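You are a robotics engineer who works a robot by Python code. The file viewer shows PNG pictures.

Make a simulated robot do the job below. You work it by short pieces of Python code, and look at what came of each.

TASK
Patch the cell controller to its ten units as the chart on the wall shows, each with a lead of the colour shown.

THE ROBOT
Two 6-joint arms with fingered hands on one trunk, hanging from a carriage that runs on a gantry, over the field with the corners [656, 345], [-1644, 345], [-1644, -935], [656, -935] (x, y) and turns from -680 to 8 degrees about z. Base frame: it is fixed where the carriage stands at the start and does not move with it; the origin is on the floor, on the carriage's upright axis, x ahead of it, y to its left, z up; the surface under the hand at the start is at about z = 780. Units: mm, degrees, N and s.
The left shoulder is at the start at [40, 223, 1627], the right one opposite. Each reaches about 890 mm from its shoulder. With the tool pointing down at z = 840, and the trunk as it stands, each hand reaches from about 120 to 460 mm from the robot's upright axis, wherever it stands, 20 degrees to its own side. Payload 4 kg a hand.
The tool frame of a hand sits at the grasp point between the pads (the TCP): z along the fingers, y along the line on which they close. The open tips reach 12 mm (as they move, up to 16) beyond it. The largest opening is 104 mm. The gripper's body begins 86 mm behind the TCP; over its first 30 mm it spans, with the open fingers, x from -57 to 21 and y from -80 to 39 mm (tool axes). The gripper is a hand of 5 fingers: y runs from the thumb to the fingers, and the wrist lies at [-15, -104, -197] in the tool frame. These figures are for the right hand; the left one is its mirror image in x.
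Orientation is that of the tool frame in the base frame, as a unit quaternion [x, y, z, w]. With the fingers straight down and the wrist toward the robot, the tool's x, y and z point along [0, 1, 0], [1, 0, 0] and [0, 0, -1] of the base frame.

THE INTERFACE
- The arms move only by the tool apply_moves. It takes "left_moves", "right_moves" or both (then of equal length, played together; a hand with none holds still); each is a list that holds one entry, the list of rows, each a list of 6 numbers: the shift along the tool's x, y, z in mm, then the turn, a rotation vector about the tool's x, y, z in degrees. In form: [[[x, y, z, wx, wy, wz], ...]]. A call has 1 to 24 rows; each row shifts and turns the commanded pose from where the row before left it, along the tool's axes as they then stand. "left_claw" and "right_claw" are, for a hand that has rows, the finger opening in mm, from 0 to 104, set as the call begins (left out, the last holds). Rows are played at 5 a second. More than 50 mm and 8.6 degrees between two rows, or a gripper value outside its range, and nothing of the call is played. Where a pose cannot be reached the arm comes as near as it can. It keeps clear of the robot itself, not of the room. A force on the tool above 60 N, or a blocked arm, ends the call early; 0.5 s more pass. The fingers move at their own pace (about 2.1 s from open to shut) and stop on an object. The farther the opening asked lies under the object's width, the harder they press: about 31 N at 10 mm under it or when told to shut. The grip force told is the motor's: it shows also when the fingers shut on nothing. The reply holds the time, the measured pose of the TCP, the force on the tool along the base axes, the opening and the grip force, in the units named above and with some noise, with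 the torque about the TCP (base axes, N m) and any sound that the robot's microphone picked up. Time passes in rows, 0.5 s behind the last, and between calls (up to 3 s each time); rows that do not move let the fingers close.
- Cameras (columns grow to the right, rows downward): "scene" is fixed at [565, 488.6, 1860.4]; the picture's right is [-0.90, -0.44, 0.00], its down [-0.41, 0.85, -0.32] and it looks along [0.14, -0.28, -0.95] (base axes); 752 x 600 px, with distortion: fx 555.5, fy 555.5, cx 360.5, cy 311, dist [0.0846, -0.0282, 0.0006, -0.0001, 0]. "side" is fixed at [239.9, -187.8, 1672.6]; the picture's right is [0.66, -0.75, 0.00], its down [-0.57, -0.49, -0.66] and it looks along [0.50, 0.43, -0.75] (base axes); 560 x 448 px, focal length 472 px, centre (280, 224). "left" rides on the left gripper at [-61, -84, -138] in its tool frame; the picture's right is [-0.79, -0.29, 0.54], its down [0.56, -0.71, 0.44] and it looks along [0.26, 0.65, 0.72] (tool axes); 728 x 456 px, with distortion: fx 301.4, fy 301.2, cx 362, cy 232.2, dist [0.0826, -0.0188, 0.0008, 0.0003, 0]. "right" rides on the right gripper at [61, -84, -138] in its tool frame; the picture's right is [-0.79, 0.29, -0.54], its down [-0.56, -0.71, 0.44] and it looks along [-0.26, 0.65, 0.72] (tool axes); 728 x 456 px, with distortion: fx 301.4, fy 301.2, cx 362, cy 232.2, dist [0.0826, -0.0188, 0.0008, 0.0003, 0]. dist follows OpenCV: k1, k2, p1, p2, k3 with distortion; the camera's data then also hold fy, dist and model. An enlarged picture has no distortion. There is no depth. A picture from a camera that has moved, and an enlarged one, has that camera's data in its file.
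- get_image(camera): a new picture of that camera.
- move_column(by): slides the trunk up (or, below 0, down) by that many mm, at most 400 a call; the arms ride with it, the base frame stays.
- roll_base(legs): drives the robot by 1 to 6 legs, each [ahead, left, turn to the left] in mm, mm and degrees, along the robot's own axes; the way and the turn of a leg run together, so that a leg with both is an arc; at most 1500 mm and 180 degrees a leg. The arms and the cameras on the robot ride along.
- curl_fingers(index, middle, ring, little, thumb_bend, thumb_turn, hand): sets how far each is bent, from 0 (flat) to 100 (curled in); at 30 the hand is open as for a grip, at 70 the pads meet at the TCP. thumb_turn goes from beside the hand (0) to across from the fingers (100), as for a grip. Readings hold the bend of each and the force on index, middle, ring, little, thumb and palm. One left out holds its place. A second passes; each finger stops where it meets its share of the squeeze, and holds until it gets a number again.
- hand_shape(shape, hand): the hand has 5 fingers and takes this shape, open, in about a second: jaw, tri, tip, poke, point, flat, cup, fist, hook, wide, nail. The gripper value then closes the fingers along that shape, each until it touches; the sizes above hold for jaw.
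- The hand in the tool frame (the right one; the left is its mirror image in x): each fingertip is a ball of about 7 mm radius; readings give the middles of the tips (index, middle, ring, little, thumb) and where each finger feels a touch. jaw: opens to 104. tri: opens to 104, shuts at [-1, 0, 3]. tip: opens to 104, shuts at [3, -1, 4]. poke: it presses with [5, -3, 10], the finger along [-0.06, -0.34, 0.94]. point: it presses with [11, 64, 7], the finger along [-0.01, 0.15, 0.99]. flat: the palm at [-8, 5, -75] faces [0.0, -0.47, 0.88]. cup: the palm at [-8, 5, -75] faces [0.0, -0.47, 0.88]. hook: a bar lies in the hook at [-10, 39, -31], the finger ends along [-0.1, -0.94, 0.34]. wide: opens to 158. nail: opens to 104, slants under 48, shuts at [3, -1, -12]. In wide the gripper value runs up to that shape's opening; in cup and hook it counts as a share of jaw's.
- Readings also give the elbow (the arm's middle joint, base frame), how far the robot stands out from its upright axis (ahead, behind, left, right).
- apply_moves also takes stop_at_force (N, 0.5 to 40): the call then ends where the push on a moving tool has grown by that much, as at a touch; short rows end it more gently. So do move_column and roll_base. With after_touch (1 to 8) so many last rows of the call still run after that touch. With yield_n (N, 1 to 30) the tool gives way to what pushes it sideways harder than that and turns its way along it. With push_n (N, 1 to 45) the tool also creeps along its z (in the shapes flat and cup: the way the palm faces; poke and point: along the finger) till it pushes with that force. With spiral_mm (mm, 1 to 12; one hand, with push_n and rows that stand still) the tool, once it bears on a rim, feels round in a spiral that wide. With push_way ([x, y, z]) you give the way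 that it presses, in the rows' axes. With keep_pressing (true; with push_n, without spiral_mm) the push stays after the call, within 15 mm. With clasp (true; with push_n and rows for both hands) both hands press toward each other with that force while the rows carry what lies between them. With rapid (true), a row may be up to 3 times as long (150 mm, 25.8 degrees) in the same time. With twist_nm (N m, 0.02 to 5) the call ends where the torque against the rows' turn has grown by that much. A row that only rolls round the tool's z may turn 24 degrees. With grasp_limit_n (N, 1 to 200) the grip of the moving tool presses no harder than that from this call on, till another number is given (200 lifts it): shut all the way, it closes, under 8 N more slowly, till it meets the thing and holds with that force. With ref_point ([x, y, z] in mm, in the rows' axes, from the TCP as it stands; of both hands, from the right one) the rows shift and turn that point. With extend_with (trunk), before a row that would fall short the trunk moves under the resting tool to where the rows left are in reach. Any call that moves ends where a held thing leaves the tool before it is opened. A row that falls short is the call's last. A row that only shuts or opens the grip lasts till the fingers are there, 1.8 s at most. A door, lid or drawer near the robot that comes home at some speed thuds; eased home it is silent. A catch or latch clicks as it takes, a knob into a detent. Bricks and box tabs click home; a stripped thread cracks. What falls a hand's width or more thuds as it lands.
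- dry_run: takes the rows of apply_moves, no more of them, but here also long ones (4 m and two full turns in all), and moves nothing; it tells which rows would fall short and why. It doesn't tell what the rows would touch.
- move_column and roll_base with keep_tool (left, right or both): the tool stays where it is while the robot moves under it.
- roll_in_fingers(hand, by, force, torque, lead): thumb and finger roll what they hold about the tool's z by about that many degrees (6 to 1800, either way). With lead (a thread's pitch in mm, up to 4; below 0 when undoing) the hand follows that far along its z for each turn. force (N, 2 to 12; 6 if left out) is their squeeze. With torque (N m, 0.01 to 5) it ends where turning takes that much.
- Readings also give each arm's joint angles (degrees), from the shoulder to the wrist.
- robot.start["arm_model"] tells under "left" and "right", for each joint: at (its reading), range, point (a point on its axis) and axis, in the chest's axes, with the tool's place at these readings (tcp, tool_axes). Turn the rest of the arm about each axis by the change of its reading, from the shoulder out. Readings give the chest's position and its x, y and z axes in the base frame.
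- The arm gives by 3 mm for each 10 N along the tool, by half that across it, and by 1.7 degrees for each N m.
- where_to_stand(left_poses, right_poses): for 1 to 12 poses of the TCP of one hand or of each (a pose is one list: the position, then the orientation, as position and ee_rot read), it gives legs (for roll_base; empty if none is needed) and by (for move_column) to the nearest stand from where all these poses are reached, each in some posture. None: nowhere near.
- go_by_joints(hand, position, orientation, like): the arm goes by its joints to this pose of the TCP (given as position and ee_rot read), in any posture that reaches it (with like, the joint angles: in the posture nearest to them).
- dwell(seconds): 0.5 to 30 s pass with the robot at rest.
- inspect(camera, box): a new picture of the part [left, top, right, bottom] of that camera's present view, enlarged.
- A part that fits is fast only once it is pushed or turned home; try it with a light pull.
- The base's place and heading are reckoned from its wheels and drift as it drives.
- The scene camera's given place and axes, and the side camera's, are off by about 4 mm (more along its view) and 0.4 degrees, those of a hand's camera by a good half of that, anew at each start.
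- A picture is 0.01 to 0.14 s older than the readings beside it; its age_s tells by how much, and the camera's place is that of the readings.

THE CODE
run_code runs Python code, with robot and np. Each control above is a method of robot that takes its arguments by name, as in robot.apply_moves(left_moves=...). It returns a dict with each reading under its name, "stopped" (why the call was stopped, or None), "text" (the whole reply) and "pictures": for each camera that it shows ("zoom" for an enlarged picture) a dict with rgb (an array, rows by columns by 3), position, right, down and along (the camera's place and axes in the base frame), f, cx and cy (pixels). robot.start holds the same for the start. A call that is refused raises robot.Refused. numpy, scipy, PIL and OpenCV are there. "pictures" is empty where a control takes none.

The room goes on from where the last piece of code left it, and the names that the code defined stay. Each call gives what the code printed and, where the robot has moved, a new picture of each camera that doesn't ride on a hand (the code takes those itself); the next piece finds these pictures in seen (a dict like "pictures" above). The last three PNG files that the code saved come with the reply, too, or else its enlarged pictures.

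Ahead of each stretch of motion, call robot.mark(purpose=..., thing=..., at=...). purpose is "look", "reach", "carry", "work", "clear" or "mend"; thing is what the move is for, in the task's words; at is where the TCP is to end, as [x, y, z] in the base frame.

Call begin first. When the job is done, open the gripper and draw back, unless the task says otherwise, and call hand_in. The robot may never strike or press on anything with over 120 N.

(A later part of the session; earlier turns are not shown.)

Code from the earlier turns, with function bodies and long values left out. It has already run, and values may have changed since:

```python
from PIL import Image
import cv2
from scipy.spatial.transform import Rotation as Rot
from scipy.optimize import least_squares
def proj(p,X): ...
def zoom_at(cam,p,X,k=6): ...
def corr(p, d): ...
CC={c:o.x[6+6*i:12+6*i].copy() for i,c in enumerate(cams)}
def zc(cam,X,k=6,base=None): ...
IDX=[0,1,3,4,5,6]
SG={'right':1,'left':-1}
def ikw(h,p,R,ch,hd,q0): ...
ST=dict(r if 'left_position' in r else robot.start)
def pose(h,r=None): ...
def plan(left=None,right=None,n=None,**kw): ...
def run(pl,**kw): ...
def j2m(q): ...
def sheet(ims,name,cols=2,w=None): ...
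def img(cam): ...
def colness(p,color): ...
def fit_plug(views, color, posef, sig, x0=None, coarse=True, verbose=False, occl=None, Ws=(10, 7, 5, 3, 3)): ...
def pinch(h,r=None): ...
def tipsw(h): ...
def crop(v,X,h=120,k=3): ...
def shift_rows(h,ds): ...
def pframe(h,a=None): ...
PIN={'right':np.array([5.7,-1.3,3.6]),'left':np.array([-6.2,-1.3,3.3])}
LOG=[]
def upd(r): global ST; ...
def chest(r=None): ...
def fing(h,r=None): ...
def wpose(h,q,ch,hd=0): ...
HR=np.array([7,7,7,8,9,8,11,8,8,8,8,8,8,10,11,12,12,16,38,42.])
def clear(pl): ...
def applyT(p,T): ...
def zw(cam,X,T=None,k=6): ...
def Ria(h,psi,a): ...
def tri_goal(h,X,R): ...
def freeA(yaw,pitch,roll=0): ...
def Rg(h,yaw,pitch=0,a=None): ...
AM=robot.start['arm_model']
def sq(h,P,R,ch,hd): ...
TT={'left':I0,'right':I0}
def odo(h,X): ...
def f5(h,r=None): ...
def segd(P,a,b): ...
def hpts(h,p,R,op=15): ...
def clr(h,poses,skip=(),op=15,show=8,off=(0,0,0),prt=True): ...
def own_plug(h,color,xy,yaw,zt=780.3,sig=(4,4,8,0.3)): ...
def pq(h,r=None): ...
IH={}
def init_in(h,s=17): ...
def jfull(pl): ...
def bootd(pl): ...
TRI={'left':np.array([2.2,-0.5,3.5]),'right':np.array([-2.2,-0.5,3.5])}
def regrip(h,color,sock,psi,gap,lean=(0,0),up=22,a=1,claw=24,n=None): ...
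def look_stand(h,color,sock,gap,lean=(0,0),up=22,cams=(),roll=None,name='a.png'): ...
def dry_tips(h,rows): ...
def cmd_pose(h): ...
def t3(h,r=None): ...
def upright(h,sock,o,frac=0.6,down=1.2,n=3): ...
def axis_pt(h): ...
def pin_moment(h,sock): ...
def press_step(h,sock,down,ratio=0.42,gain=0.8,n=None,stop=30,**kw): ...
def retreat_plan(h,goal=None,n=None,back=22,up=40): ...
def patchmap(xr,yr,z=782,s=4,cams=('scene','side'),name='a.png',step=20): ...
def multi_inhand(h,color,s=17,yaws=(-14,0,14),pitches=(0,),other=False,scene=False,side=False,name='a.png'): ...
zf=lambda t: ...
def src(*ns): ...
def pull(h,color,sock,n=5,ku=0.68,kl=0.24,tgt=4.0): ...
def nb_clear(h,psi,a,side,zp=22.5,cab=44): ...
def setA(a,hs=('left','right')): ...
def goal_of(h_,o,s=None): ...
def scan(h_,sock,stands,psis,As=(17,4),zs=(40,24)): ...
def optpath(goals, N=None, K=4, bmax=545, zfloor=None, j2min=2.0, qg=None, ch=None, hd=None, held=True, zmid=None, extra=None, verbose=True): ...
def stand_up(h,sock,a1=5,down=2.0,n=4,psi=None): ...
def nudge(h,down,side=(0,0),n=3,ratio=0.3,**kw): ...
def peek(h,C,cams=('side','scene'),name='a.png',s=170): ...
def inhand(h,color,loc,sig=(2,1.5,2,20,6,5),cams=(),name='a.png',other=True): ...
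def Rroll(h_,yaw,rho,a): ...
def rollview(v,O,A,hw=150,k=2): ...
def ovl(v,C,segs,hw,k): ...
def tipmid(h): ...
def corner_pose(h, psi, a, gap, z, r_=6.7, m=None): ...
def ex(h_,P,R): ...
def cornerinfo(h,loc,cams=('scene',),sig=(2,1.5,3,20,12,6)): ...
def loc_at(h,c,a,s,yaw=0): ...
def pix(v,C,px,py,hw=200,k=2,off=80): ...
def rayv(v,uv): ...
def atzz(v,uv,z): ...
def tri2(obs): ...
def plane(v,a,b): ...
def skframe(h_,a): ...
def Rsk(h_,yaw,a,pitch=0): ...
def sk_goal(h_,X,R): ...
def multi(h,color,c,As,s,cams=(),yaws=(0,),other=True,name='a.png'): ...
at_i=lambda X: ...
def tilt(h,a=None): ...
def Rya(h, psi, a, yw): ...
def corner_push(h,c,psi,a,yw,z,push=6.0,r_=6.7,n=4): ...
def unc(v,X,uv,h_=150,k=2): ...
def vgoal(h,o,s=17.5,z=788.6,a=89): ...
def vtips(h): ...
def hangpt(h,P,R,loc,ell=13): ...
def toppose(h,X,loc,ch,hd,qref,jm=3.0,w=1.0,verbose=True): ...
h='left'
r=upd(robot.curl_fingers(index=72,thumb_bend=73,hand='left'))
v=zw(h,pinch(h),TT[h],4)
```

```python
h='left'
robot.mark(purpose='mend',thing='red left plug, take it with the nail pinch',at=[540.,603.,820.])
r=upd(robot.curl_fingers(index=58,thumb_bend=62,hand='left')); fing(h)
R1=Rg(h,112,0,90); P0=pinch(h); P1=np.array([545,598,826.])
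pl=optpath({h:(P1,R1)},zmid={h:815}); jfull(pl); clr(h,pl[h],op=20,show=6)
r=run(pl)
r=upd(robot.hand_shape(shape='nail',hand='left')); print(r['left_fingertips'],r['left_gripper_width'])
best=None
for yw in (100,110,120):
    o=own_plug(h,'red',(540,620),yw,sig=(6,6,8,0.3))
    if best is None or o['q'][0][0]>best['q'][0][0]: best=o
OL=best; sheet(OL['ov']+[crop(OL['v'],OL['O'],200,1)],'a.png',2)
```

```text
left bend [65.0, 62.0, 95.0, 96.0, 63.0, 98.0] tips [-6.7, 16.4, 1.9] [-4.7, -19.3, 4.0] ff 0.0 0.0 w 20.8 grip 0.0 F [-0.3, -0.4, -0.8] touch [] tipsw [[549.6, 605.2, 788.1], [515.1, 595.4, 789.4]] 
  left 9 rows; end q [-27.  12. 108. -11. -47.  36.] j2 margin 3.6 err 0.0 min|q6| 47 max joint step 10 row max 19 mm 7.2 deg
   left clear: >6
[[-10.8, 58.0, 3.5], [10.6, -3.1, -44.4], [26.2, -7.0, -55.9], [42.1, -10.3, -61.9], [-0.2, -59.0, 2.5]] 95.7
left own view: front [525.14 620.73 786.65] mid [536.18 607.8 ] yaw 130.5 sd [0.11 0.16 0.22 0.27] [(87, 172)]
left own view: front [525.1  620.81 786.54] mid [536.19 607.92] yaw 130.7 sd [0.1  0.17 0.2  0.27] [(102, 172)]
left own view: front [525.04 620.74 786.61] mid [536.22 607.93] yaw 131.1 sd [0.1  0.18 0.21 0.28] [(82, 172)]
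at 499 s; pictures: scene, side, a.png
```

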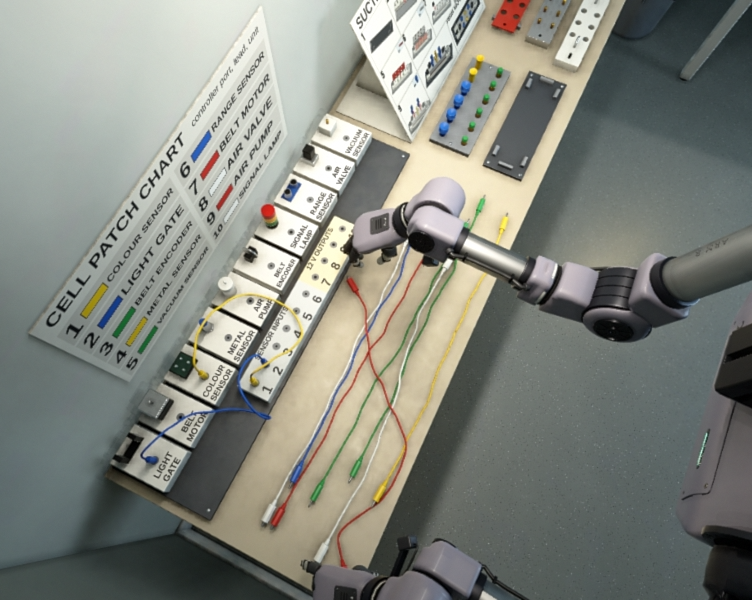

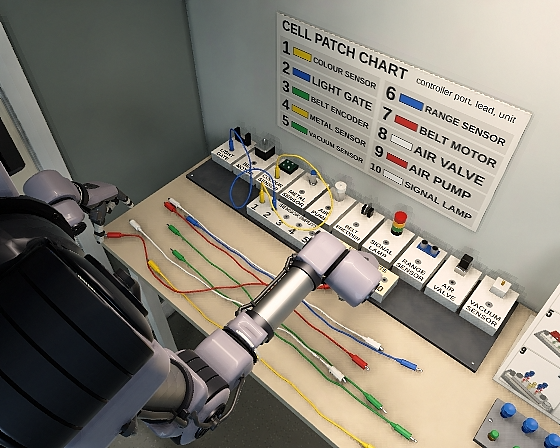

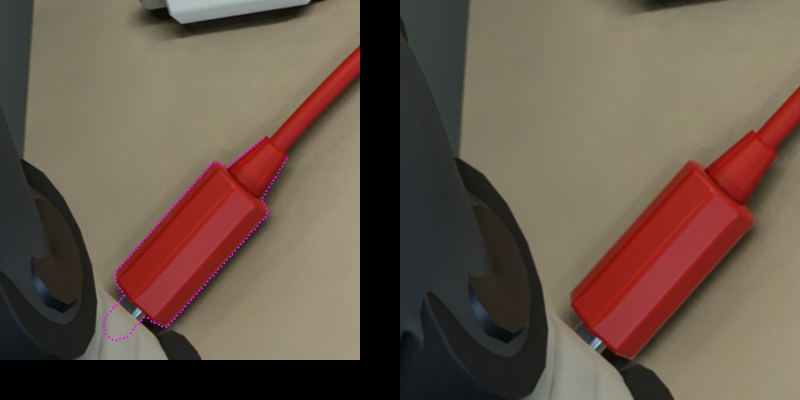

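```python
h='left'
R=Rg(h,OL['yaw'],0,90); M=OL['O']-OL['A'][:,0]*16; M[2]=0
p1=M+[0,0,802]-R@np.array([-3,-0.5,0])
pl=plan(left=[(p1+R@PIN[h]+[0,0,12],R),(p1+R@PIN[h],R)],n=8); jfull(pl)
robot.mark(purpose='reach',thing='red left plug',at=[float(v) for v in p1-[0,0,15]])
r=run(pl,left_claw=23); fing(h); print(r['left_fingertips'],R[:,2])
o=own_plug(h,'red',OL['O'][:2],OL['yaw'],sig=(2,2,2,0.3)); print('tips mid',np.mean(tipsw(h),axis=0),'want',o['O']-o['A'][:,0]*16); sheet(o['ov']+[crop(o['v'],o['O'],200,1)],'a.png',2); OL2=o
```

```text
left 8 rows; end q [-25.   6. 100. -28. -50.  58.] j2 margin 16.8 err 0.0 min|q6| 47 max joint step 3 row max 9 mm 3.0 deg
  left bend [73.0, 93.0, 96.0, 97.0, 50.0, 100.0] tips [-6.3, 15.0, -13.0] [-1.7, -20.8, -13.5] ff 0.0 0.0 w 23.8 grip 0.2 F [-0.2, 0.0, 0.1] touch [] tipsw [[550.1, 613.6, 815.6], [520.0, 593.6, 814.7]] 
[[-6.3, 15.0, -13.0], [11.1, -4.6, -48.0], [26.2, -7.0, -55.9], [42.3, -9.5, -62.1], [-1.7, -20.8, -13.5]] [ 0.03  0.02 -1.  ]
left own view: front [523.2  620.17 786.59] mid [534.31 607.3 ] yaw 130.8 sd [0.12 0.19 0.23 0.27] [(93, 175)]
tips mid [535.05 603.6  815.15] want [533.66 608.06 786.59]
at 501 s; pictures: scene, side, a.png
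```

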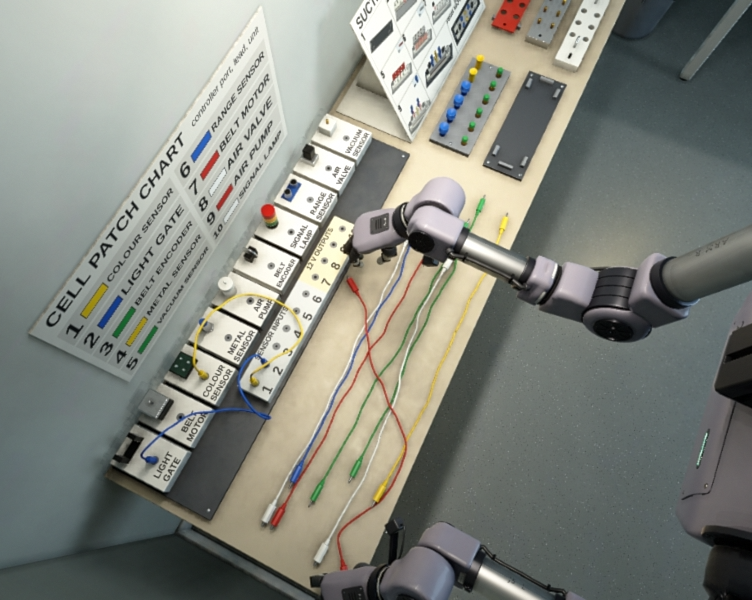

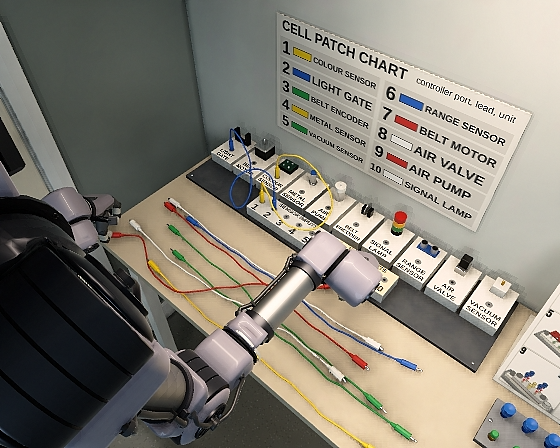

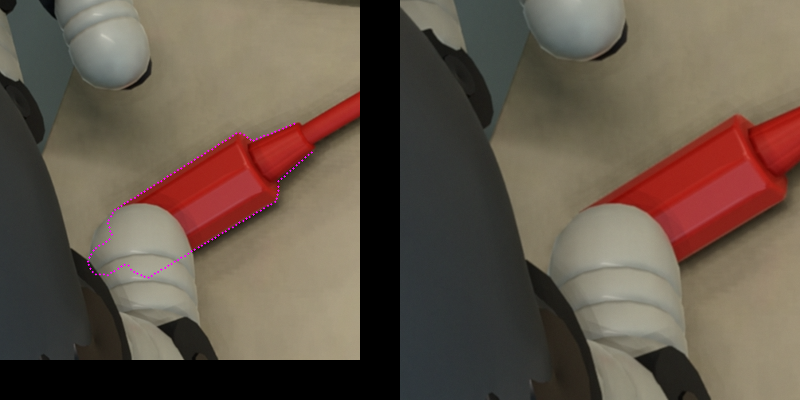

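```python
h='left'
d=np.array([534.2,607.6,792.5])-np.mean(tipsw(h),axis=0)
r=upd(robot.apply_moves(left_moves=shift_rows(h,[d*[0.7,0.7,0.4],d*[0.3,0.3,0.4],d*[0,0,0.2]]))); fing(h)
r=upd(robot.apply_moves(left_moves=shift_rows(h,[[0,0,0]]*3),push_n=3)); fing(h); print(r['left_finger forces'])
r=upd(robot.apply_moves(left_moves=shift_rows(h,[[0,0,0]]*4),push_n=3,left_claw=0,grasp_limit_n=5)); fing(h); print(r['left_finger forces'])
v=zw(h,M+[0,0,787],TT[h],4); sheet([crop(v,M+[0,0,787],200,1)],'a.png',1)
```

```text
left bend [72.0, 93.0, 95.0, 96.0, 50.0, 100.0] tips [-8.4, 17.9, -11.4] [-1.1, -19.2, -13.4] ff 0.0 0.0 w 22.3 grip 0.1 F [0.4, -0.4, -0.6] touch [] tipsw [[551.5, 618.5, 792.9], [518.6, 599.8, 793.5]] 
  left bend [72.0, 93.0, 95.0, 96.0, 50.0, 100.0] tips [-8.4, 17.9, -11.4] [-1.1, -19.2, -13.4] ff 0.0 0.0 w 22.3 grip 0.1 F [0.0, -0.8, -0.6] touch [] tipsw [[551.9, 617.9, 788.6], [519.0, 599.2, 789.3]] 
[0.0, 0.1, 0.0, 0.1, 0.0, 0.0]
  left bend [74.0, 99.0, 100.0, 100.0, 50.0, 100.0] tips [-7.3, 8.8, -12.1] [-1.1, -14.7, -13.8] ff 4.7 4.4 w 9.3 grip 5.0 F [0.1, -0.5, 1.8] touch [[-6.3, 5.0, -12.2], [-1.4, -8.0, -14.1]] tipsw [[545.4, 613.6, 788.1], [523.5, 603.0, 789.0]] 
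[4.7, 0.1, 0.0, 0.1, 4.4, 0.1]
at 505 s; pictures: scene, side, a.png
```

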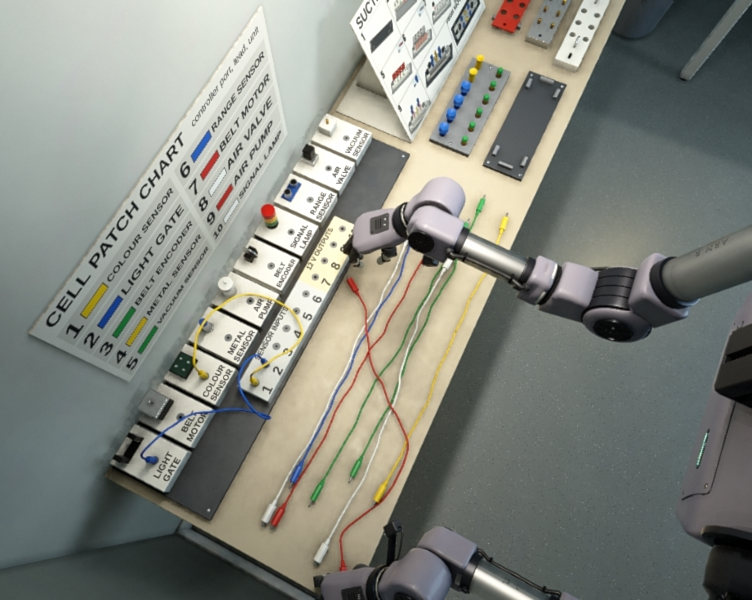

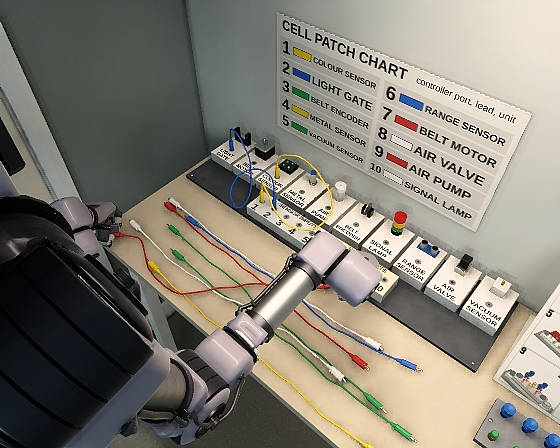

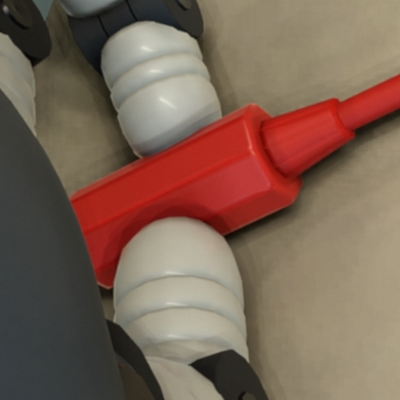

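```python
NAIL={'left':np.array([-4,-2,-12.]),'right':np.array([4,-2,-12.])}
def nloc(h,s=17): A=pframe(h,90); return (NAIL[h]+A[:,0]*s,A)
ch,hd=chest(); IH['left']=dict(loc=nloc('left'))
XS=np.array([757,126.]); FB=np.array([745,133,787.])
PT,RT,qT=toppose('left',np.r_[XS,1335],nloc('left'),ch,hd,[40,0,0,70,30,-50,30])
PT2=PT+[0,0,95]; print(sq('left',PT2,RT,ch,hd),ikw('left',PT2-RT@PIN['left'],RT,ch,hd,qT)[0].round(0))
def vpose(h,X,psi,a=21,back=0):
    R=Ria(h,psi,a); u=np.r_[(R[:,0]*SG[h])[:2],0]; u/=np.linalg.norm(u); return tri_goal(h,np.array(X,float)-u*back,R),R,u
for psi in (100,110,120):
    P,R,u=vpose('right',np.r_[XS,846],psi); print(psi,sq('right',P,R,ch,hd)); clr('right',[(P-R@PIN['right'],R)],op=20,show=25)
    P,R,u=vpose('right',np.r_[XS,850],psi,back=38); clr('right',[(P-R@PIN['right'],R)],op=20,show=25)
```

```text
top left [ 44. -17.  80.  74. -80.   7.] j2 3.0 pinch [ 785.  110. 1294.] hang [ 757.  126. 1335.] pin dir [ 0.45 -0.03 -0.89] index side [-0.45  0.03  0.89] wrist [ 813.  280. 1278.] cost 0.4
[ 51 -18  84  71 -81  19] e0 j2 [ 51. -18.   0.  84.  71. -81.  19.]
100 [ 11  -9  82  17 -57  -8] e0 j2
   right clear: >25
   right clear: >25
110 [ 14  -6  79  26 -63 -18] e0 j5
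   right clear: >25
   right clear: >25
120 [ 18  -4  75  32 -68 -28] e0 j7
   right clear: >25
   right clear: ctrl/itip 25 @0
at 505 s; pictures: none, as the robot has not moved
```

```python
def toppose(h,X,loc,ch,hd,qref,jm=3.0,w=1.0,verbose=True,upmax=0.25):
    rg=np.array(AM[h]['range'])[IDX]; X=np.array(X,float)
    def f(x):
        q=np.zeros(7); q[IDX]=x; P,R,pts=wpose(h,q,ch,hd); Hh=hangpt(h,P,R,loc); A=hpts(h,P-R@PIN[h],R,11); rl=lambda t:np.maximum(t,0)
        D=segd(A[7:],Hh-[0,0,25],Hh-[0,0,560])-HR[7:]
        return np.r_[(Hh-X)/1.5,(x-np.array(qref)[IDX])*np.array([.3,1,.6,.5,.7,.4])*w/40,rl(jm-j2m(q))*3,rl(12-D)/3,rl(25+q[5])/3,rl(-90-q[5])/3,rl(20-q[3])/3,rl(R[2,0]*SG[h]-upmax)*20]
    best=None
    for x0 in (np.array(qref)[IDX],[60,-5,60,40,-45,0],[60,-5,60,80,-45,-40],[60,0,60,0,-50,30],[50,-15,80,75,-80,70],[50,-15,80,75,-80,100]):
        o=least_squares(f,np.clip(x0,rg[:,0]+6,rg[:,1]-6),bounds=(rg[:,0]+5,rg[:,1]-5),max_nfev=80)
        if best is None or o.cost<best.cost: best=o
    q=np.zeros(7); q[IDX]=best.x; P,R,pts=wpose(h,q,ch,hd)
    if verbose: print('top',h,q[IDX].round(0),'j2 %.1f'%j2m(q),'pinch',P.round(0),'hang',hangpt(h,P,R,loc).round(0),'pin dir',(R@loc[1][:,0]).round(2),'index side',(R[:,0]*SG[h]).round(2),'z',R[:,2].round(2),'wrist',pts[6].round(0),'cost %.1f'%best.cost)
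    return P,R,q
PT,RT,qT=toppose('left',np.r_[XS,1335],nloc('left'),ch,hd,[40,0,0,70,30,-50,60],jm=4)
print(ikw('left',PT+[0,0,95]-RT@PIN['left'],RT,ch,hd,qT)[0].round(0),sq('left',PT+[0,0,95],RT,ch,hd)); print(ST['left_joint angles'])
```

```text
top left [ 46. -17.  83.  77. -79. -37.] j2 4.0 pinch [ 797.  114. 1313.] hang [ 757.  126. 1335.] pin dir [ 0.97  0.04 -0.25] index side [-0.97 -0.04  0.25] z [-0.08 -0.89 -0.46] wrist [ 813.  286. 1320.] cost 0.9
[ 55. -17.   0.  84.  75. -79. -26.] [ 55 -17  84  75 -79 -26] e0 j3
[-23.3, 6.2, 0.0, 93.5, -29.9, -44.7, 61.5]
at 505 s; pictures: none, as the robot has not moved
```

```python
h='left'
robot.mark(purpose='carry',thing='red lead, lift its left plug so that the right plug hangs',at=[float(v) for v in PT+[0,0,95]])
r=upd(robot.apply_moves(left_moves=shift_rows(h,[[0,0,8],[0,0,8]]))); fing(h)
def bootw(h,P,R): O,A=IH[h]['loc']; return P+R@(O-A[:,0]*40-PIN[h])
def arc(h_,P,R):
    if h_!='left': return np.r_[ex(h_,P,R)*0,0,0][:2]
    d=np.linalg.norm(bootw(h_,P,R)-FB); return np.array([max(d-535,0)/2,max(495-d,0)/4])
PRw,RRw,uR=vpose('right',np.r_[XS,850],112,back=38)
pl=optpath({'left':(PT,RT),'right':(PRw,RRw)},held=False,qg={'left':qT},extra=arc,zmid={'left':800,'right':850},K=5)
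jfull(pl); clr('left',pl['left'],op=11,show=15); clr('right',pl['right'],op=20,show=15); clear(pl)
print([ (np.round(p+R_@PIN['left']).astype(int).tolist(),int(np.linalg.norm(bootw('left',p+R_@PIN['left'],R_)-FB))) for p,R_ in pl['left'][::2]])
Image.new('RGB',(8,8)).save('a.png')
```

```text
left bend [74.0, 99.0, 100.0, 100.0, 50.0, 100.0] tips [-8.0, 10.5, -12.4] [-1.1, -14.7, -13.8] ff 3.9 3.8 w 9.3 grip 4.8 F [0.3, -0.4, 0.3] touch [[-5.6, 4.7, -11.8], [-2.5, -8.2, -12.8]] tipsw [[546.8, 613.1, 803.2], [523.2, 601.9, 803.7]] 
  left 22 rows; end q [ 46. -17.  83.  77. -79. -37.] j2 margin 4.0 err 0.0 min|q6| 48 max joint step 9 row max 40 mm 7.4 deg
  right 22 rows; end q [ 18.  -1.  76.  32. -64. -21.] j2 margin 3.3 err 0.0 min|q6| 60 max joint step 1 row max 6 mm 1.1 deg
   left clear: >15
   right clear: >15
  left lowest 798 lowest over panel 1263 max x 873 y 100..674
  right lowest 832 lowest over panel 861 max x 827 y -69..112
  hands apart 275; pinch distance max 574
[([541, 605, 806], 495), ([554, 590, 882], 491), ([570, 570, 955], 493), ([592, 537, 1023], 493), ([615, 495, 1084], 493), ([641, 444, 1137], 494), ([669, 389, 1180], 493), ([698, 328, 1218], 495), ([728, 263, 1250], 500), ([758, 197, 1279], 512), ([789, 131, 1306], 532)]
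at 506 s; pictures: scene, side, a.png
```

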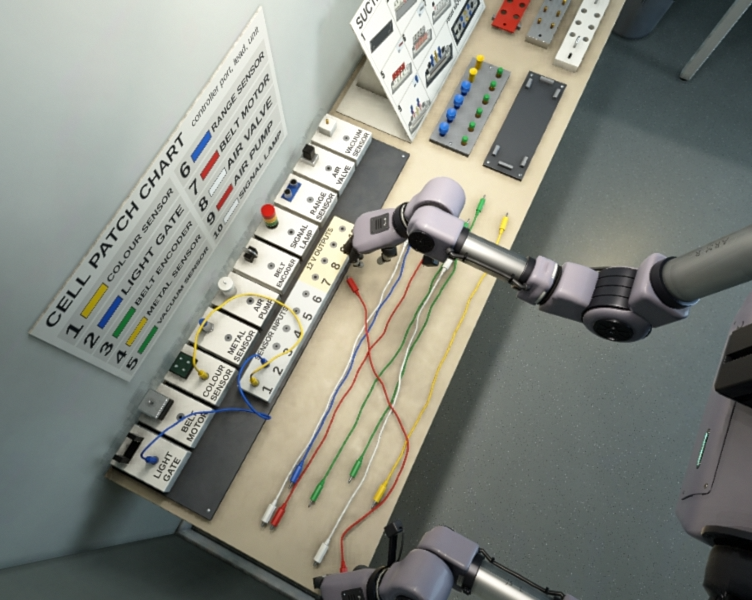

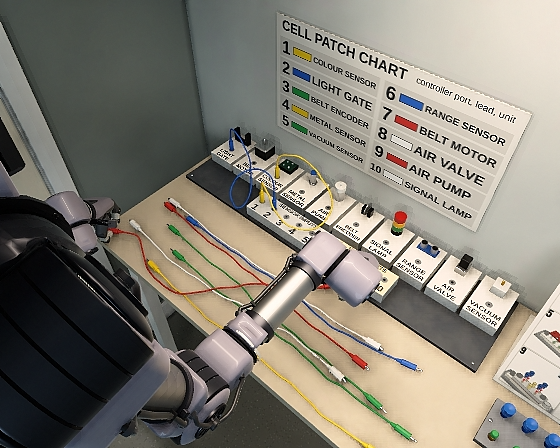

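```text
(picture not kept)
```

```python
r=run(pl); fing('left'); f5('right')
C=np.array([760,122,800.]); vs=[zw('right',C,TT['right'],2.5),zc('scene',C,6),zc('side',C,6)]; sheet([crop(v,C,220,1) for v in vs if v is not None],'a.png',3)
```

```text
left bend [74.0, 99.0, 100.0, 100.0, 50.0, 100.0] tips [-7.7, 9.5, -11.8] [-1.1, -14.7, -13.8] ff 3.7 3.9 w 9.0 grip 5.0 F [0.1, 0.2, -0.6] touch [[-6.2, 5.1, -13.2], [-1.9, -8.2, -12.5]] tipsw [[801.0, 123.8, 1329.1], [801.8, 137.1, 1307.8]] 
  right t 510.8 w 24.7 ff [0.0, 0.1, 0.0, 0.0, 0.0, 0.0] F [-0.4, 0.9, -0.1] grip pt [770.9  90.4 851. ] []
at 511 s; pictures: scene, side, a.png
```

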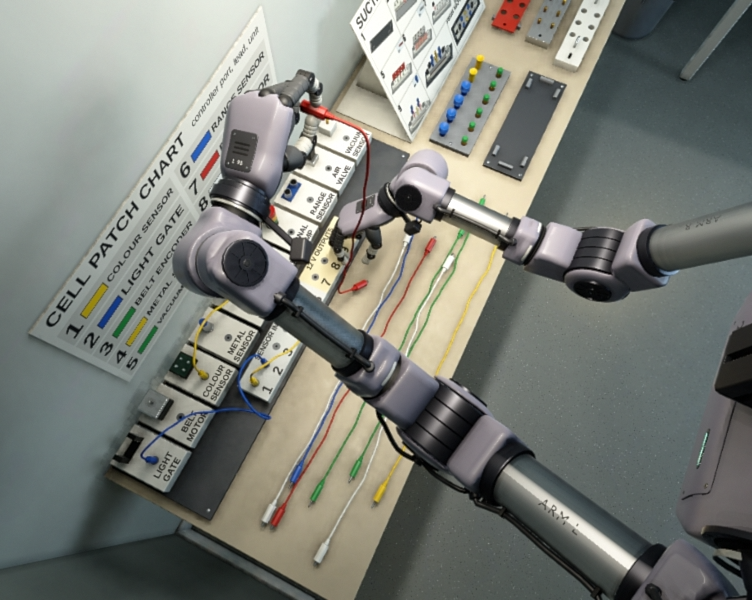

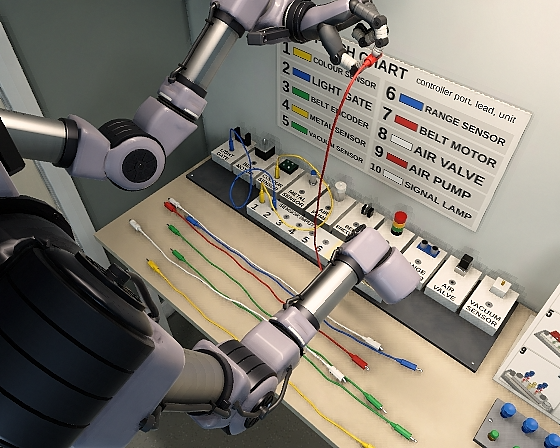

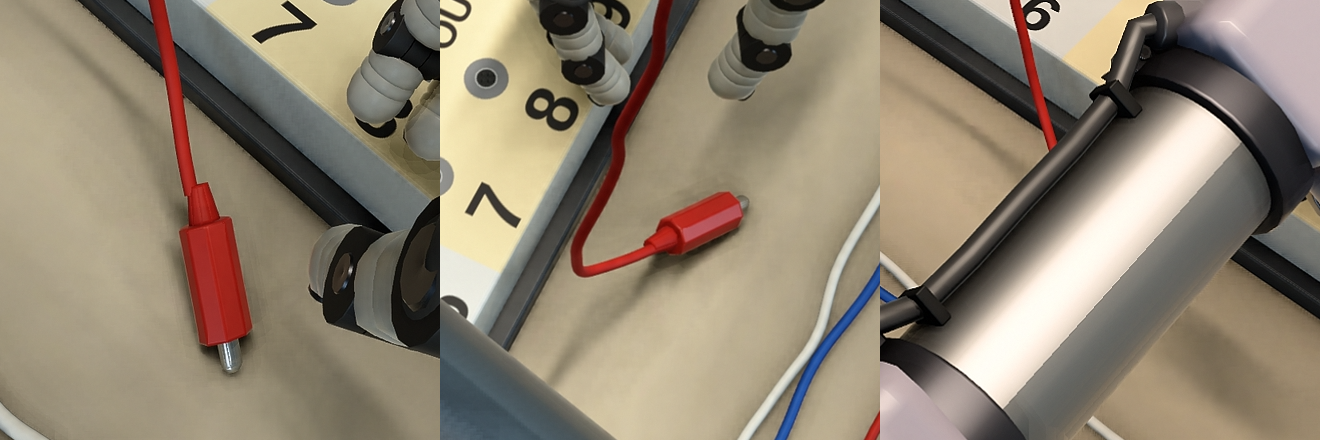

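```python
h='left'
w=np.array([0.6,1,1.2,1.2,1.1,1,1,0.9,0.7,0.4]); w/=w.sum()
r=upd(robot.apply_moves(left_moves=shift_rows(h,[np.array([0,-6,95])*k for k in w]))); fing('left')
C=np.array([757,120,840.]); vs=[zw('right',C,TT['right'],2.5),zc('scene',C,6),zc('side',C,6)]; sheet([crop(v,C,220,1) for v in vs if v is not None],'a.png',3)
```

```text
left bend [74.0, 99.0, 100.0, 100.0, 50.0, 100.0] tips [-7.7, 9.5, -11.8] [-0.4, -14.0, -13.1] ff 4.0 4.5 w 8.9 grip 4.8 F [-0.1, -0.3, -0.7] touch [[-4.4, 4.1, -13.7], [-2.1, -7.4, -12.6]] tipsw [[801.9, 117.9, 1422.5], [803.4, 130.2, 1401.2]]
at 515 s; pictures: scene, side, a.png
```

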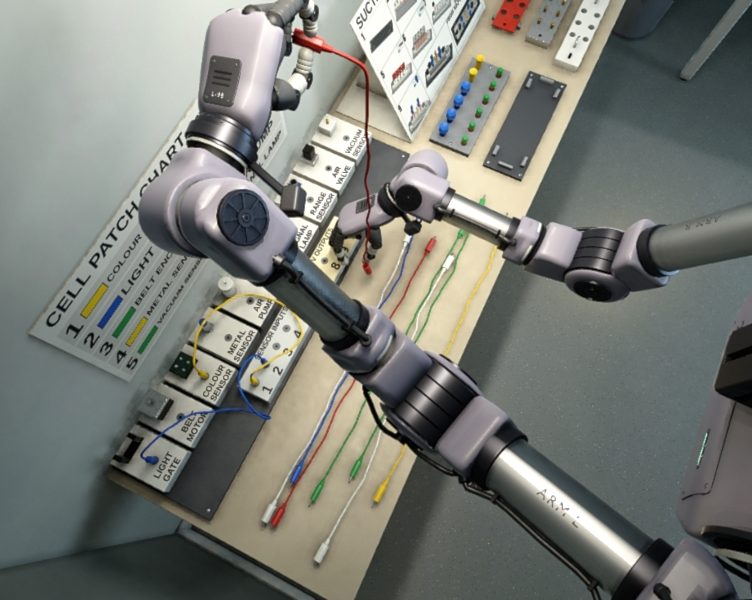

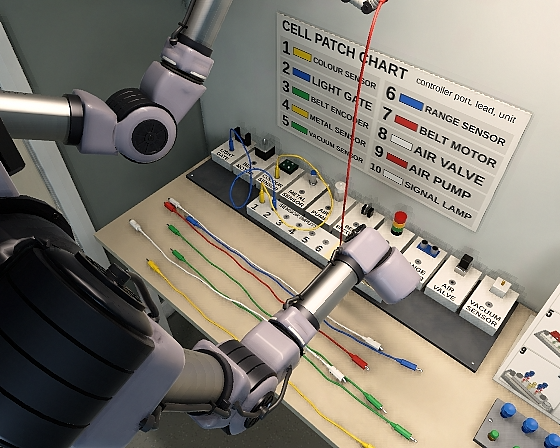

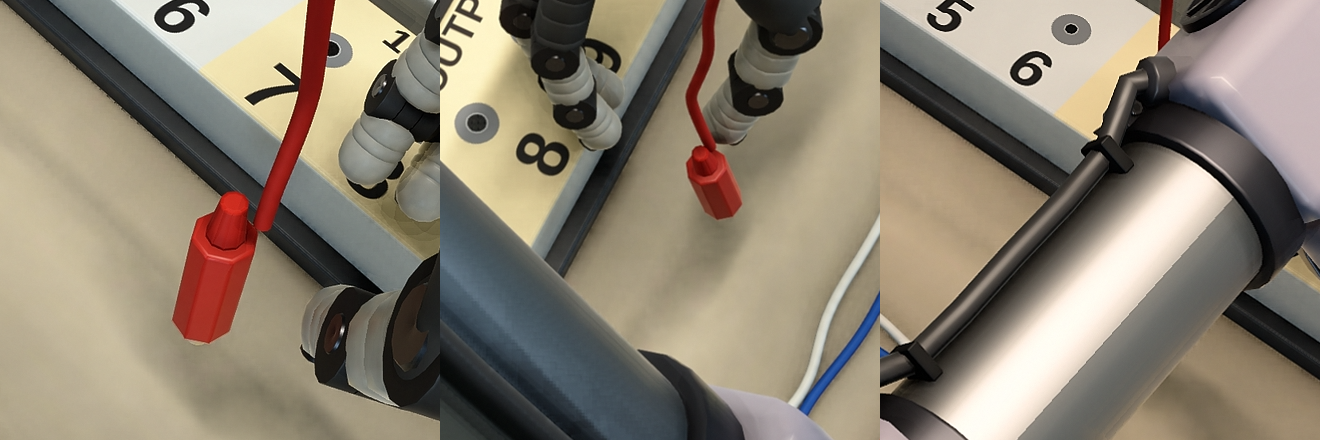

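```python
def hang_fit(h,color,C,cams=('scene',),name='a.png',k=2.5,sig=(12,12,12,7,7,20),tries=3,A0=None):
    vs=[zw(h,C,TT[h],k)]+[zc(c,C,6) if c not in SG else zw(c,C,TT[c],6) for c in cams]; vs=[v for v in vs if v is not None]
    A0=freeA(0,90) if A0 is None else A0; nv=len(vs); res=[]
    for t in range(tries):
        O0=np.array(C,float)+A0[:,0]*17+(np.random.RandomState(t).randn(3)*np.array(sig[:3])*0.5 if t else 0)
        def f(x,i):
            A=A0@Rot.from_rotvec(np.radians([0,x[3],x[4]])).as_matrix()@Rot.from_rotvec(np.radians([x[5],0,0])).as_matrix(); O=O0+x[:3]-A0[:,0]*17+A[:,0]*17
            if i>0: O=O+vs[i]['right']*x[4+2*i]+vs[i]['down']*x[5+2*i]
            return O,A
        o=fit_plug(vs,color,f,list(sig)+[1.2]*(2*(nv-1))); o['O'],o['A']=f(o['x'],0); res.append((sum(q[0] for q in o['q']),t,o))
    o=max(res)[2]; o['views']=vs; print(color,'front',o['O'].round(1),'dir',o['A'][:,0].round(2),'s20',(o['O']-o['A'][:,0]*20).round(1),'sd',o['sd'][:5].round(1),o['q'],'shift',o['x'][6:].round(1)); sheet(o['ov'],name,4); return o
C=np.array([748,112,825.])
o=hang_fit('right','red',C)
o2=hang_fit('right','red',o['O']-o['A'][:,0]*17,name='b.png',tries=1,sig=(4,4,4,5,5,20))
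```

```text
red front [734.1 103.1 823.2] dir [-0.21 -0.06 -0.98] s20 [738.2 104.4 842.8] sd [0.4 0.3 1.3 0.6 0.4] [(68, 82), (33, 45)] shift [1.4 1.4]
red front [745.4 107.3 827.2] dir [-0.18 -0.06 -0.98] s20 [748.9 108.6 846.9] sd [0.4 0.3 0.9 0.5 0.4] [(62, 82), (25, 45)] shift [-0.9 -0.4]
at 520 s; pictures: a.png, b.png
```

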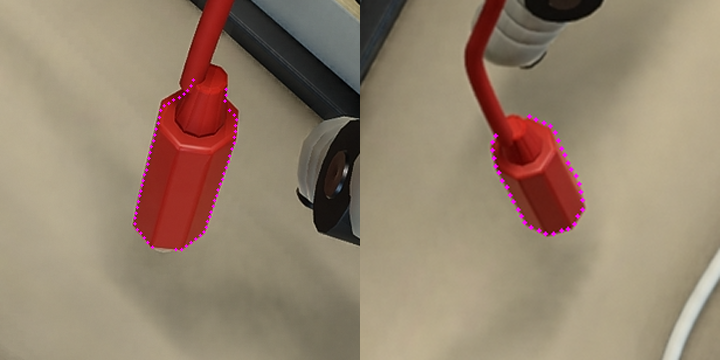

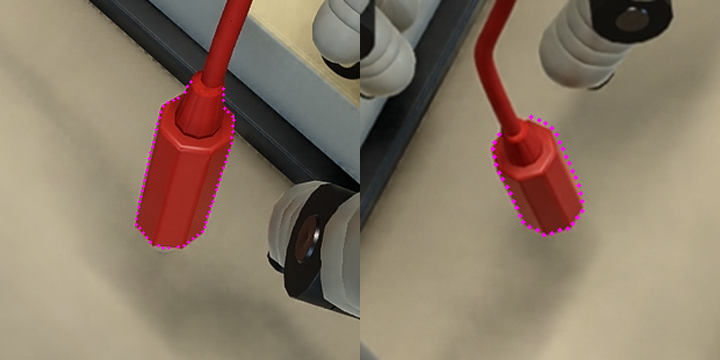

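```python
def track(h,color,C,n=14,k=2.5,plane=None):
    # blob of the plug in a series of enlarged pictures of a fixed box
    b=applyT(corr(img(h),CC[h]),TT[h]); out=[]; vs=[]
    for i in range(n):
        z=applyT(corr(zoom_at(h,b,C,k),CC[h]),TT[h]); vs.append(z)
        m=(colness(z,color)>0.5).astype(np.uint8); r_=int(z['f']*4.2/np.linalg.norm(C-z['position'])); m=cv2.morphologyEx(m,cv2.MORPH_OPEN,cv2.getStructuringElement(cv2.MORPH_ELLIPSE,(2*r_+1,2*r_+1)))
        nl,lab,st,cen=cv2.connectedComponentsWithStats(m)
        if nl<2: continue
        c0=proj(z,C); j=1+np.argmin([np.linalg.norm(cen[j]-c0) for j in range(1,nl)]); out.append(atzz(z,cen[j],C[2]))
    return np.array(out),vs
C=np.array([745,107,842.]); X,vs=track('right','red',C,n=18); print(X[:,:2].round(1).tolist()); print(X.mean(0).round(1),X.std(0).round(1))
sheet([crop(v,C,200,1) for v in vs[-3:]],'a.png',3)
```

```text
[[746.8, 106.8], [746.6, 106.8], [746.5, 106.7], [746.8, 106.7], [747.3, 106.7], [747.6, 106.7], [748.1, 106.7], [748.4, 106.7], [748.4, 106.7], [748.4, 106.7], [748.4, 106.7], [748.4, 106.7], [748.4, 106.7], [748.4, 106.7], [748.4, 106.7], [748.4, 106.7], [748.4, 106.7], [748.4, 106.7]]
[747.9 106.7 842. ] [0.7 0.  0. ]
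at 524 s; pictures: a.png
```

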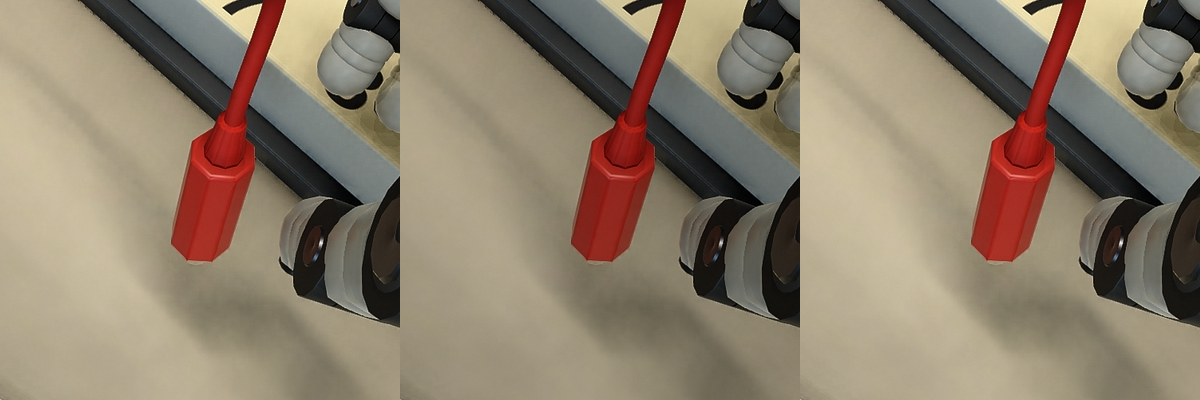

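```python
h='right'
o=hang_fit(h,'red',np.array([747.5,107.5,843.]),sig=(4,4,4,6,6,20),tries=2,A0=freeA(200,79))
def vgrip_pose(h,o,psi,a=19,s=21,off=(0.6,1.5),blend=1.0):
    d=o['A'][:,0]*blend+np.array([0,0,-1.])*(1-blend); d/=np.linalg.norm(d); ps=np.radians(psi); y=np.array([np.sin(ps),-np.cos(ps)*SG[h],0]); y-=d*(y@d); y/=np.linalg.norm(y)
    R=TT[h][0].T@np.stack([d,y,np.cross(d,y)],1)@pframe(h,a).T; X=odo(h,o['O']-o['A'][:,0]*s); u=np.cross(y,d)*SG[h]
    u=u*np.sign(u@(R[:,0]*SG[h])); l=TRI[h]+[off[0]*SG[h],off[1],0]
    return X-R@l+R@PIN[h],R,u
P,R,u=vgrip_pose(h,o,112); print(P,u,sq(h,P,R,*chest()))
p0,R0=pose(h); print('plug in tool now',R0.T@(odo(h,o['O']-o['A'][:,0]*21)-p0))
pl=plan(right=[(P-u*16,R),(P,R)],n=7); jfull(pl); clr(h,pl[h],op=20,show=15)
X=odo(h,o['O']-o['A'][:,0]*21); print([ (R_.T@(X-p)).round(1).tolist() for p,R_ in pl[h]])
```

```text
red front [745.4 105.3 826.4] dir [-0.17 -0.07 -0.98] s20 [748.8 106.8 846. ] sd [0.4 0.3 1.1 0.6 0.3] [(66, 82), (20, 45)] shift [0.4 0.3]
[744.81 114.59 849.26] [-0.37  0.93 -0.  ] [ 19  -6  75  19 -73 -15] e0 j5
plug in tool now [ 19.76 -14.08  16.2 ]
  right 7 rows; end q [ 19.  -6.  75.  19. -73. -15.] j2 margin 5.3 err 0.0 min|q6| 65 max joint step 3 row max 9 mm 2.4 deg
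   right clear: >15
[[19.5, -12.7, 15.5], [18.8, -9.7, 13.9], [17.6, -6.5, 12.3], [16.0, -3.2, 10.6], [14.0, 0.1, 9.0], [5.8, 1.4, 5.9], [-1.6, 1.0, 3.5]]
at 524 s; pictures: a.png
```

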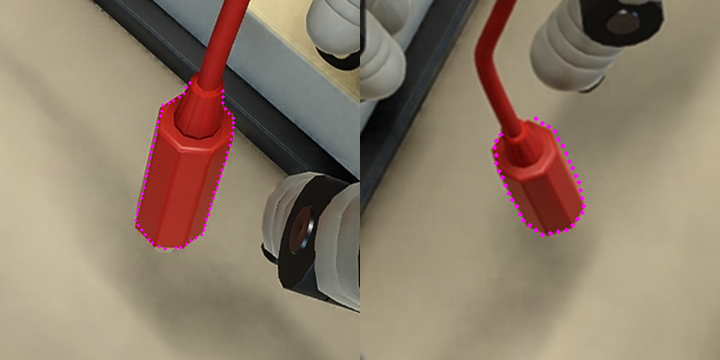

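```python
h='right'
robot.mark(purpose='reach',thing='red right plug, hanging on its lead',at=[float(v) for v in pl[h][-1][0]])
r=run(pl); f5(h); t3(h)
def in_tool(h,o,s=21):
    p,R=pose(h); O=R.T@(odo(h,o['O'])-p); d=R.T@TT[h][0].T@o['A'][:,0]; t=(O[2]-3.5)/d[2]; c=O-d*t
    print('   in tool: at tips level',c[:2].round(1),'s %.1f a %.0f yaw %.0f'%(t,np.degrees(np.arctan2(-SG[h]*d[0],d[2])),np.degrees(np.arcsin(d[1])))); return c,t,d
o2=hang_fit(h,'red',o['O']-o['A'][:,0]*17,sig=(2.5,2.5,2,4,4,20),tries=2,A0=o['A'],k=4); in_tool(h,o2)
```

```text
right t 525.9 w 24.7 ff [0.0, 0.1, 0.1, 0.0, 0.1, 0.1] F [-1.4, 0.5, -0.6] grip pt [748.7 107.1 845.4] []
   tips [[6.7, 18.7, 4.3], [-9.8, 19.8, 4.0], [0.3, -19.8, 3.5]] touch [None, None, None] tq [-0.02, -0.03, 0.01]
red front [746.5 102.4 822.6] dir [-0.19 -0.07 -0.98] s20 [750.3 103.8 842.2] sd [0.4 0.1 1.1 0.6 0.3] [(58, 112), (28, 46)] shift [1.6 2. ]
   in tool: at tips level [-4.2  1.3] s 22.7 a 19 yaw -3
at 526 s; pictures: scene, side, a.png
```

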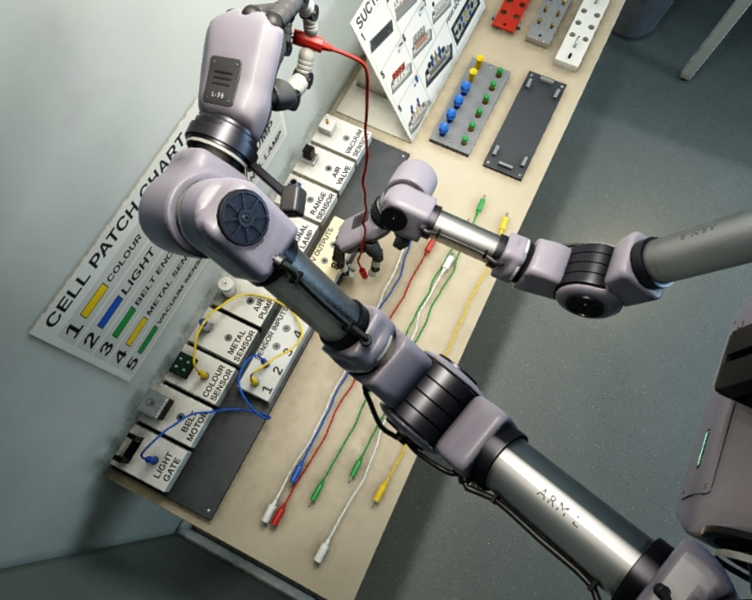

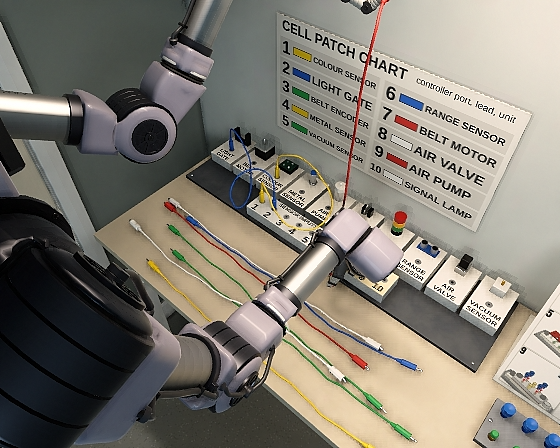

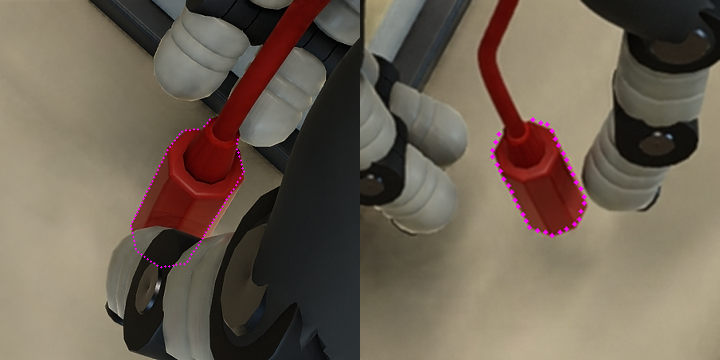

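```python
h='right'
r=upd(robot.apply_moves(right_moves=[[[-1.4,-2.2,0,0,0,0],[0,0,0,0,0,0],[0,0,0,0,0,0],[0,0,0,0,0,0]]],right_claw=0,grasp_limit_n=7)); f5(h); t3(h)
r=upd(robot.dwell(seconds=0.6)); f5(h); t3(h); print(r['right_grip_force'])
o=multi('right','red',(-2,0,3.5),(10,19),20,cams=('scene',),yaws=(0,),other=False)
```

```text
right t 527.8 w 7.2 ff [1.3, 3.6, 0.0, 0.0, 4.1, 0.0] F [0.6, -0.7, 0.2] grip pt [746.3 105.5 846. ] []
   tips [[5.5, 8.4, 3.3], [-10.4, 9.1, 4.3], [-0.5, -13.8, 2.7]] touch [[3.8, 3.4, 0.5], [-7.8, 3.8, 4.1], [-2.5, -7.4, 2.1]] tq [-0.01, -0.01, 0.0]
  right t 528.4 w 5.8 ff [2.3, 4.8, 0.0, 0.1, 6.1, 0.1] F [-0.2, 0.6, -0.2] grip pt [746.3 105.5 846.1] []
   tips [[6.4, 6.6, 4.4], [-10.4, 9.1, 4.3], [-0.2, -12.1, 2.3]] touch [[1.9, 4.7, 3.0], [-8.5, 5.1, 4.2], [-1.9, -7.6, 1.8]] tq [0.01, 0.01, 0.04]
7.0
right x [-0.99  1.89  1.94 17.87 -4.26 -2.87 -1.03  1.15 -0.6 ] sd [0.92 0.64 0.28 2.25 0.49 0.95 0.45 0.53 0.76] [(43, 119), (15, 44)] 
   tip [740.93 103.84 817.52] dir [-0.24 -0.01 -0.97] tilt 14.2 in tool: O [-8.45  0.4  21.62] d [-0.25 -0.08  0.97]
   a=14 yaw -5 tips behind front [20.8 17.  19.6] tips off axis [10.1 -6.2  3.2]
at 528 s; pictures: scene, side, a.png
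```

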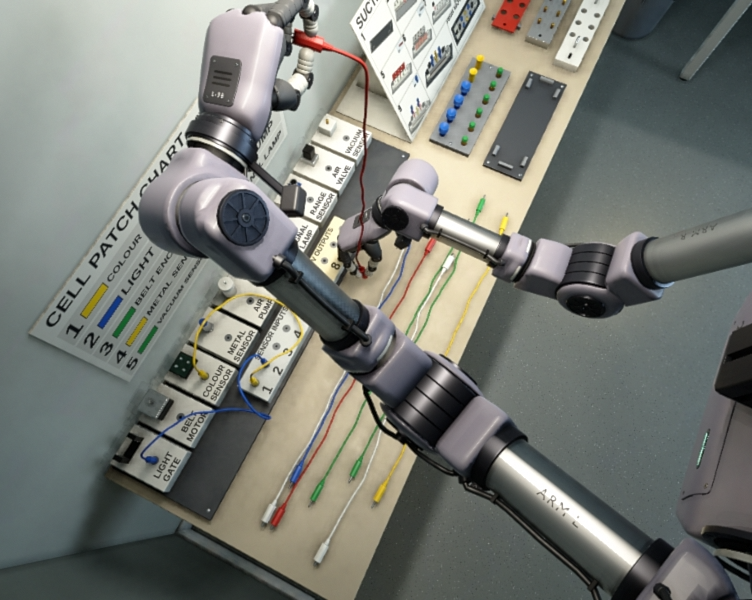

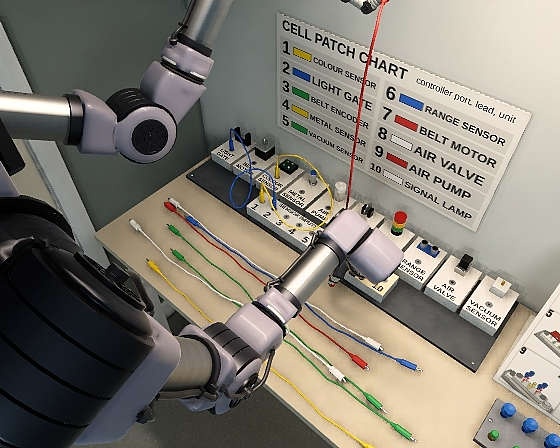

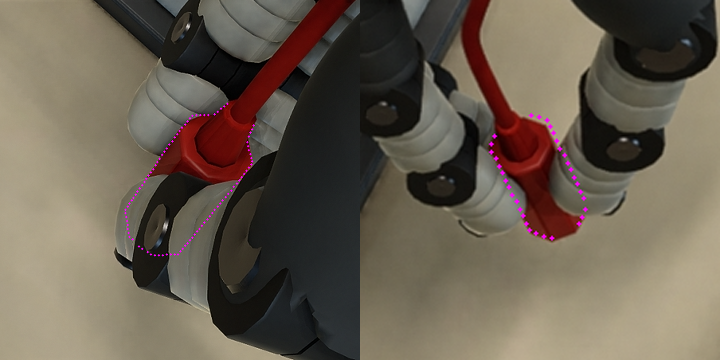

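```python
h='right'
robot.mark(purpose='reach',thing='red right plug, centre it between three fingers',at=[float(v) for v in pose(h)[0]])
r=upd(robot.apply_moves(right_moves=[[[-1.3,0,0,0,0,0],[-1.2,0,0,0,0,0],[0,0,0,0,0,0]]],right_claw=15)); f5(h)
o=hang_fit(h,'red',IH[h]['O']-IH[h]['A'][:,0]*17,sig=(2.5,2.5,1.5,4,4,20),tries=1,A0=IH[h]['A'],k=4,name='b.png'); in_tool(h,o)
r=upd(robot.apply_moves(right_moves=[[[0,0,0,0,0,0]]*4],right_claw=0,grasp_limit_n=12)); f5(h); t3(h)
o=multi('right','red',(-2,0,3.5),(10,19),20,cams=('scene',),yaws=(0,),other=False)
```

```text
right t 529.5 w 13.7 ff [0.0, 0.1, 0.0, 0.0, 0.0, 0.0] F [-0.3, -0.1, -0.4] grip pt [747.8 103.1 844.9] []
red front [745.5 101.4 826.1] dir [-0.19 -0.08 -0.98] s20 [749.3 103.  845.7] sd [0.5 0.1 1.1 0.3 1. ] [(48, 117), (24, 45)] shift [1.5 1.4]
   in tool: at tips level [-1.   1.6] s 19.6 a 19 yaw -3
  right t 531.3 w 3.3 ff [6.8, 2.7, 0.0, 0.0, 7.5, 0.1] F [-0.6, 1.0, 0.3] grip pt [747.7 103.2 845. ] []
   tips [[6.4, 10.0, 4.8], [-10.2, 4.0, 1.9], [-1.5, -12.4, 2.6]] touch [[3.6, 5.7, 3.6], [-5.5, 1.2, 6.8], [0.8, -7.2, 3.9]] tq [0.04, -0.01, -0.03]
right x [-2.35  1.52 -4.44 19.32  6.73 -2.   -1.06  0.38 -0.36] sd [0.68 0.43 0.06 1.4  0.23 0.43 0.31 0.48 0.76] [(72, 117), (27, 47)] 
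   tip [740.08 107.38 818.32] dir [-0.24  0.03 -0.97] tilt 14.2 in tool: O [-1.63  0.28 22.18] d [-0.21 -0.07  0.97]
   a=12 yaw -4 tips behind front [19.3 18.2 18.2] tips off axis [  4.1 -12.7  -4. ]
at 531 s; pictures: scene, side, b.png, a.png
```

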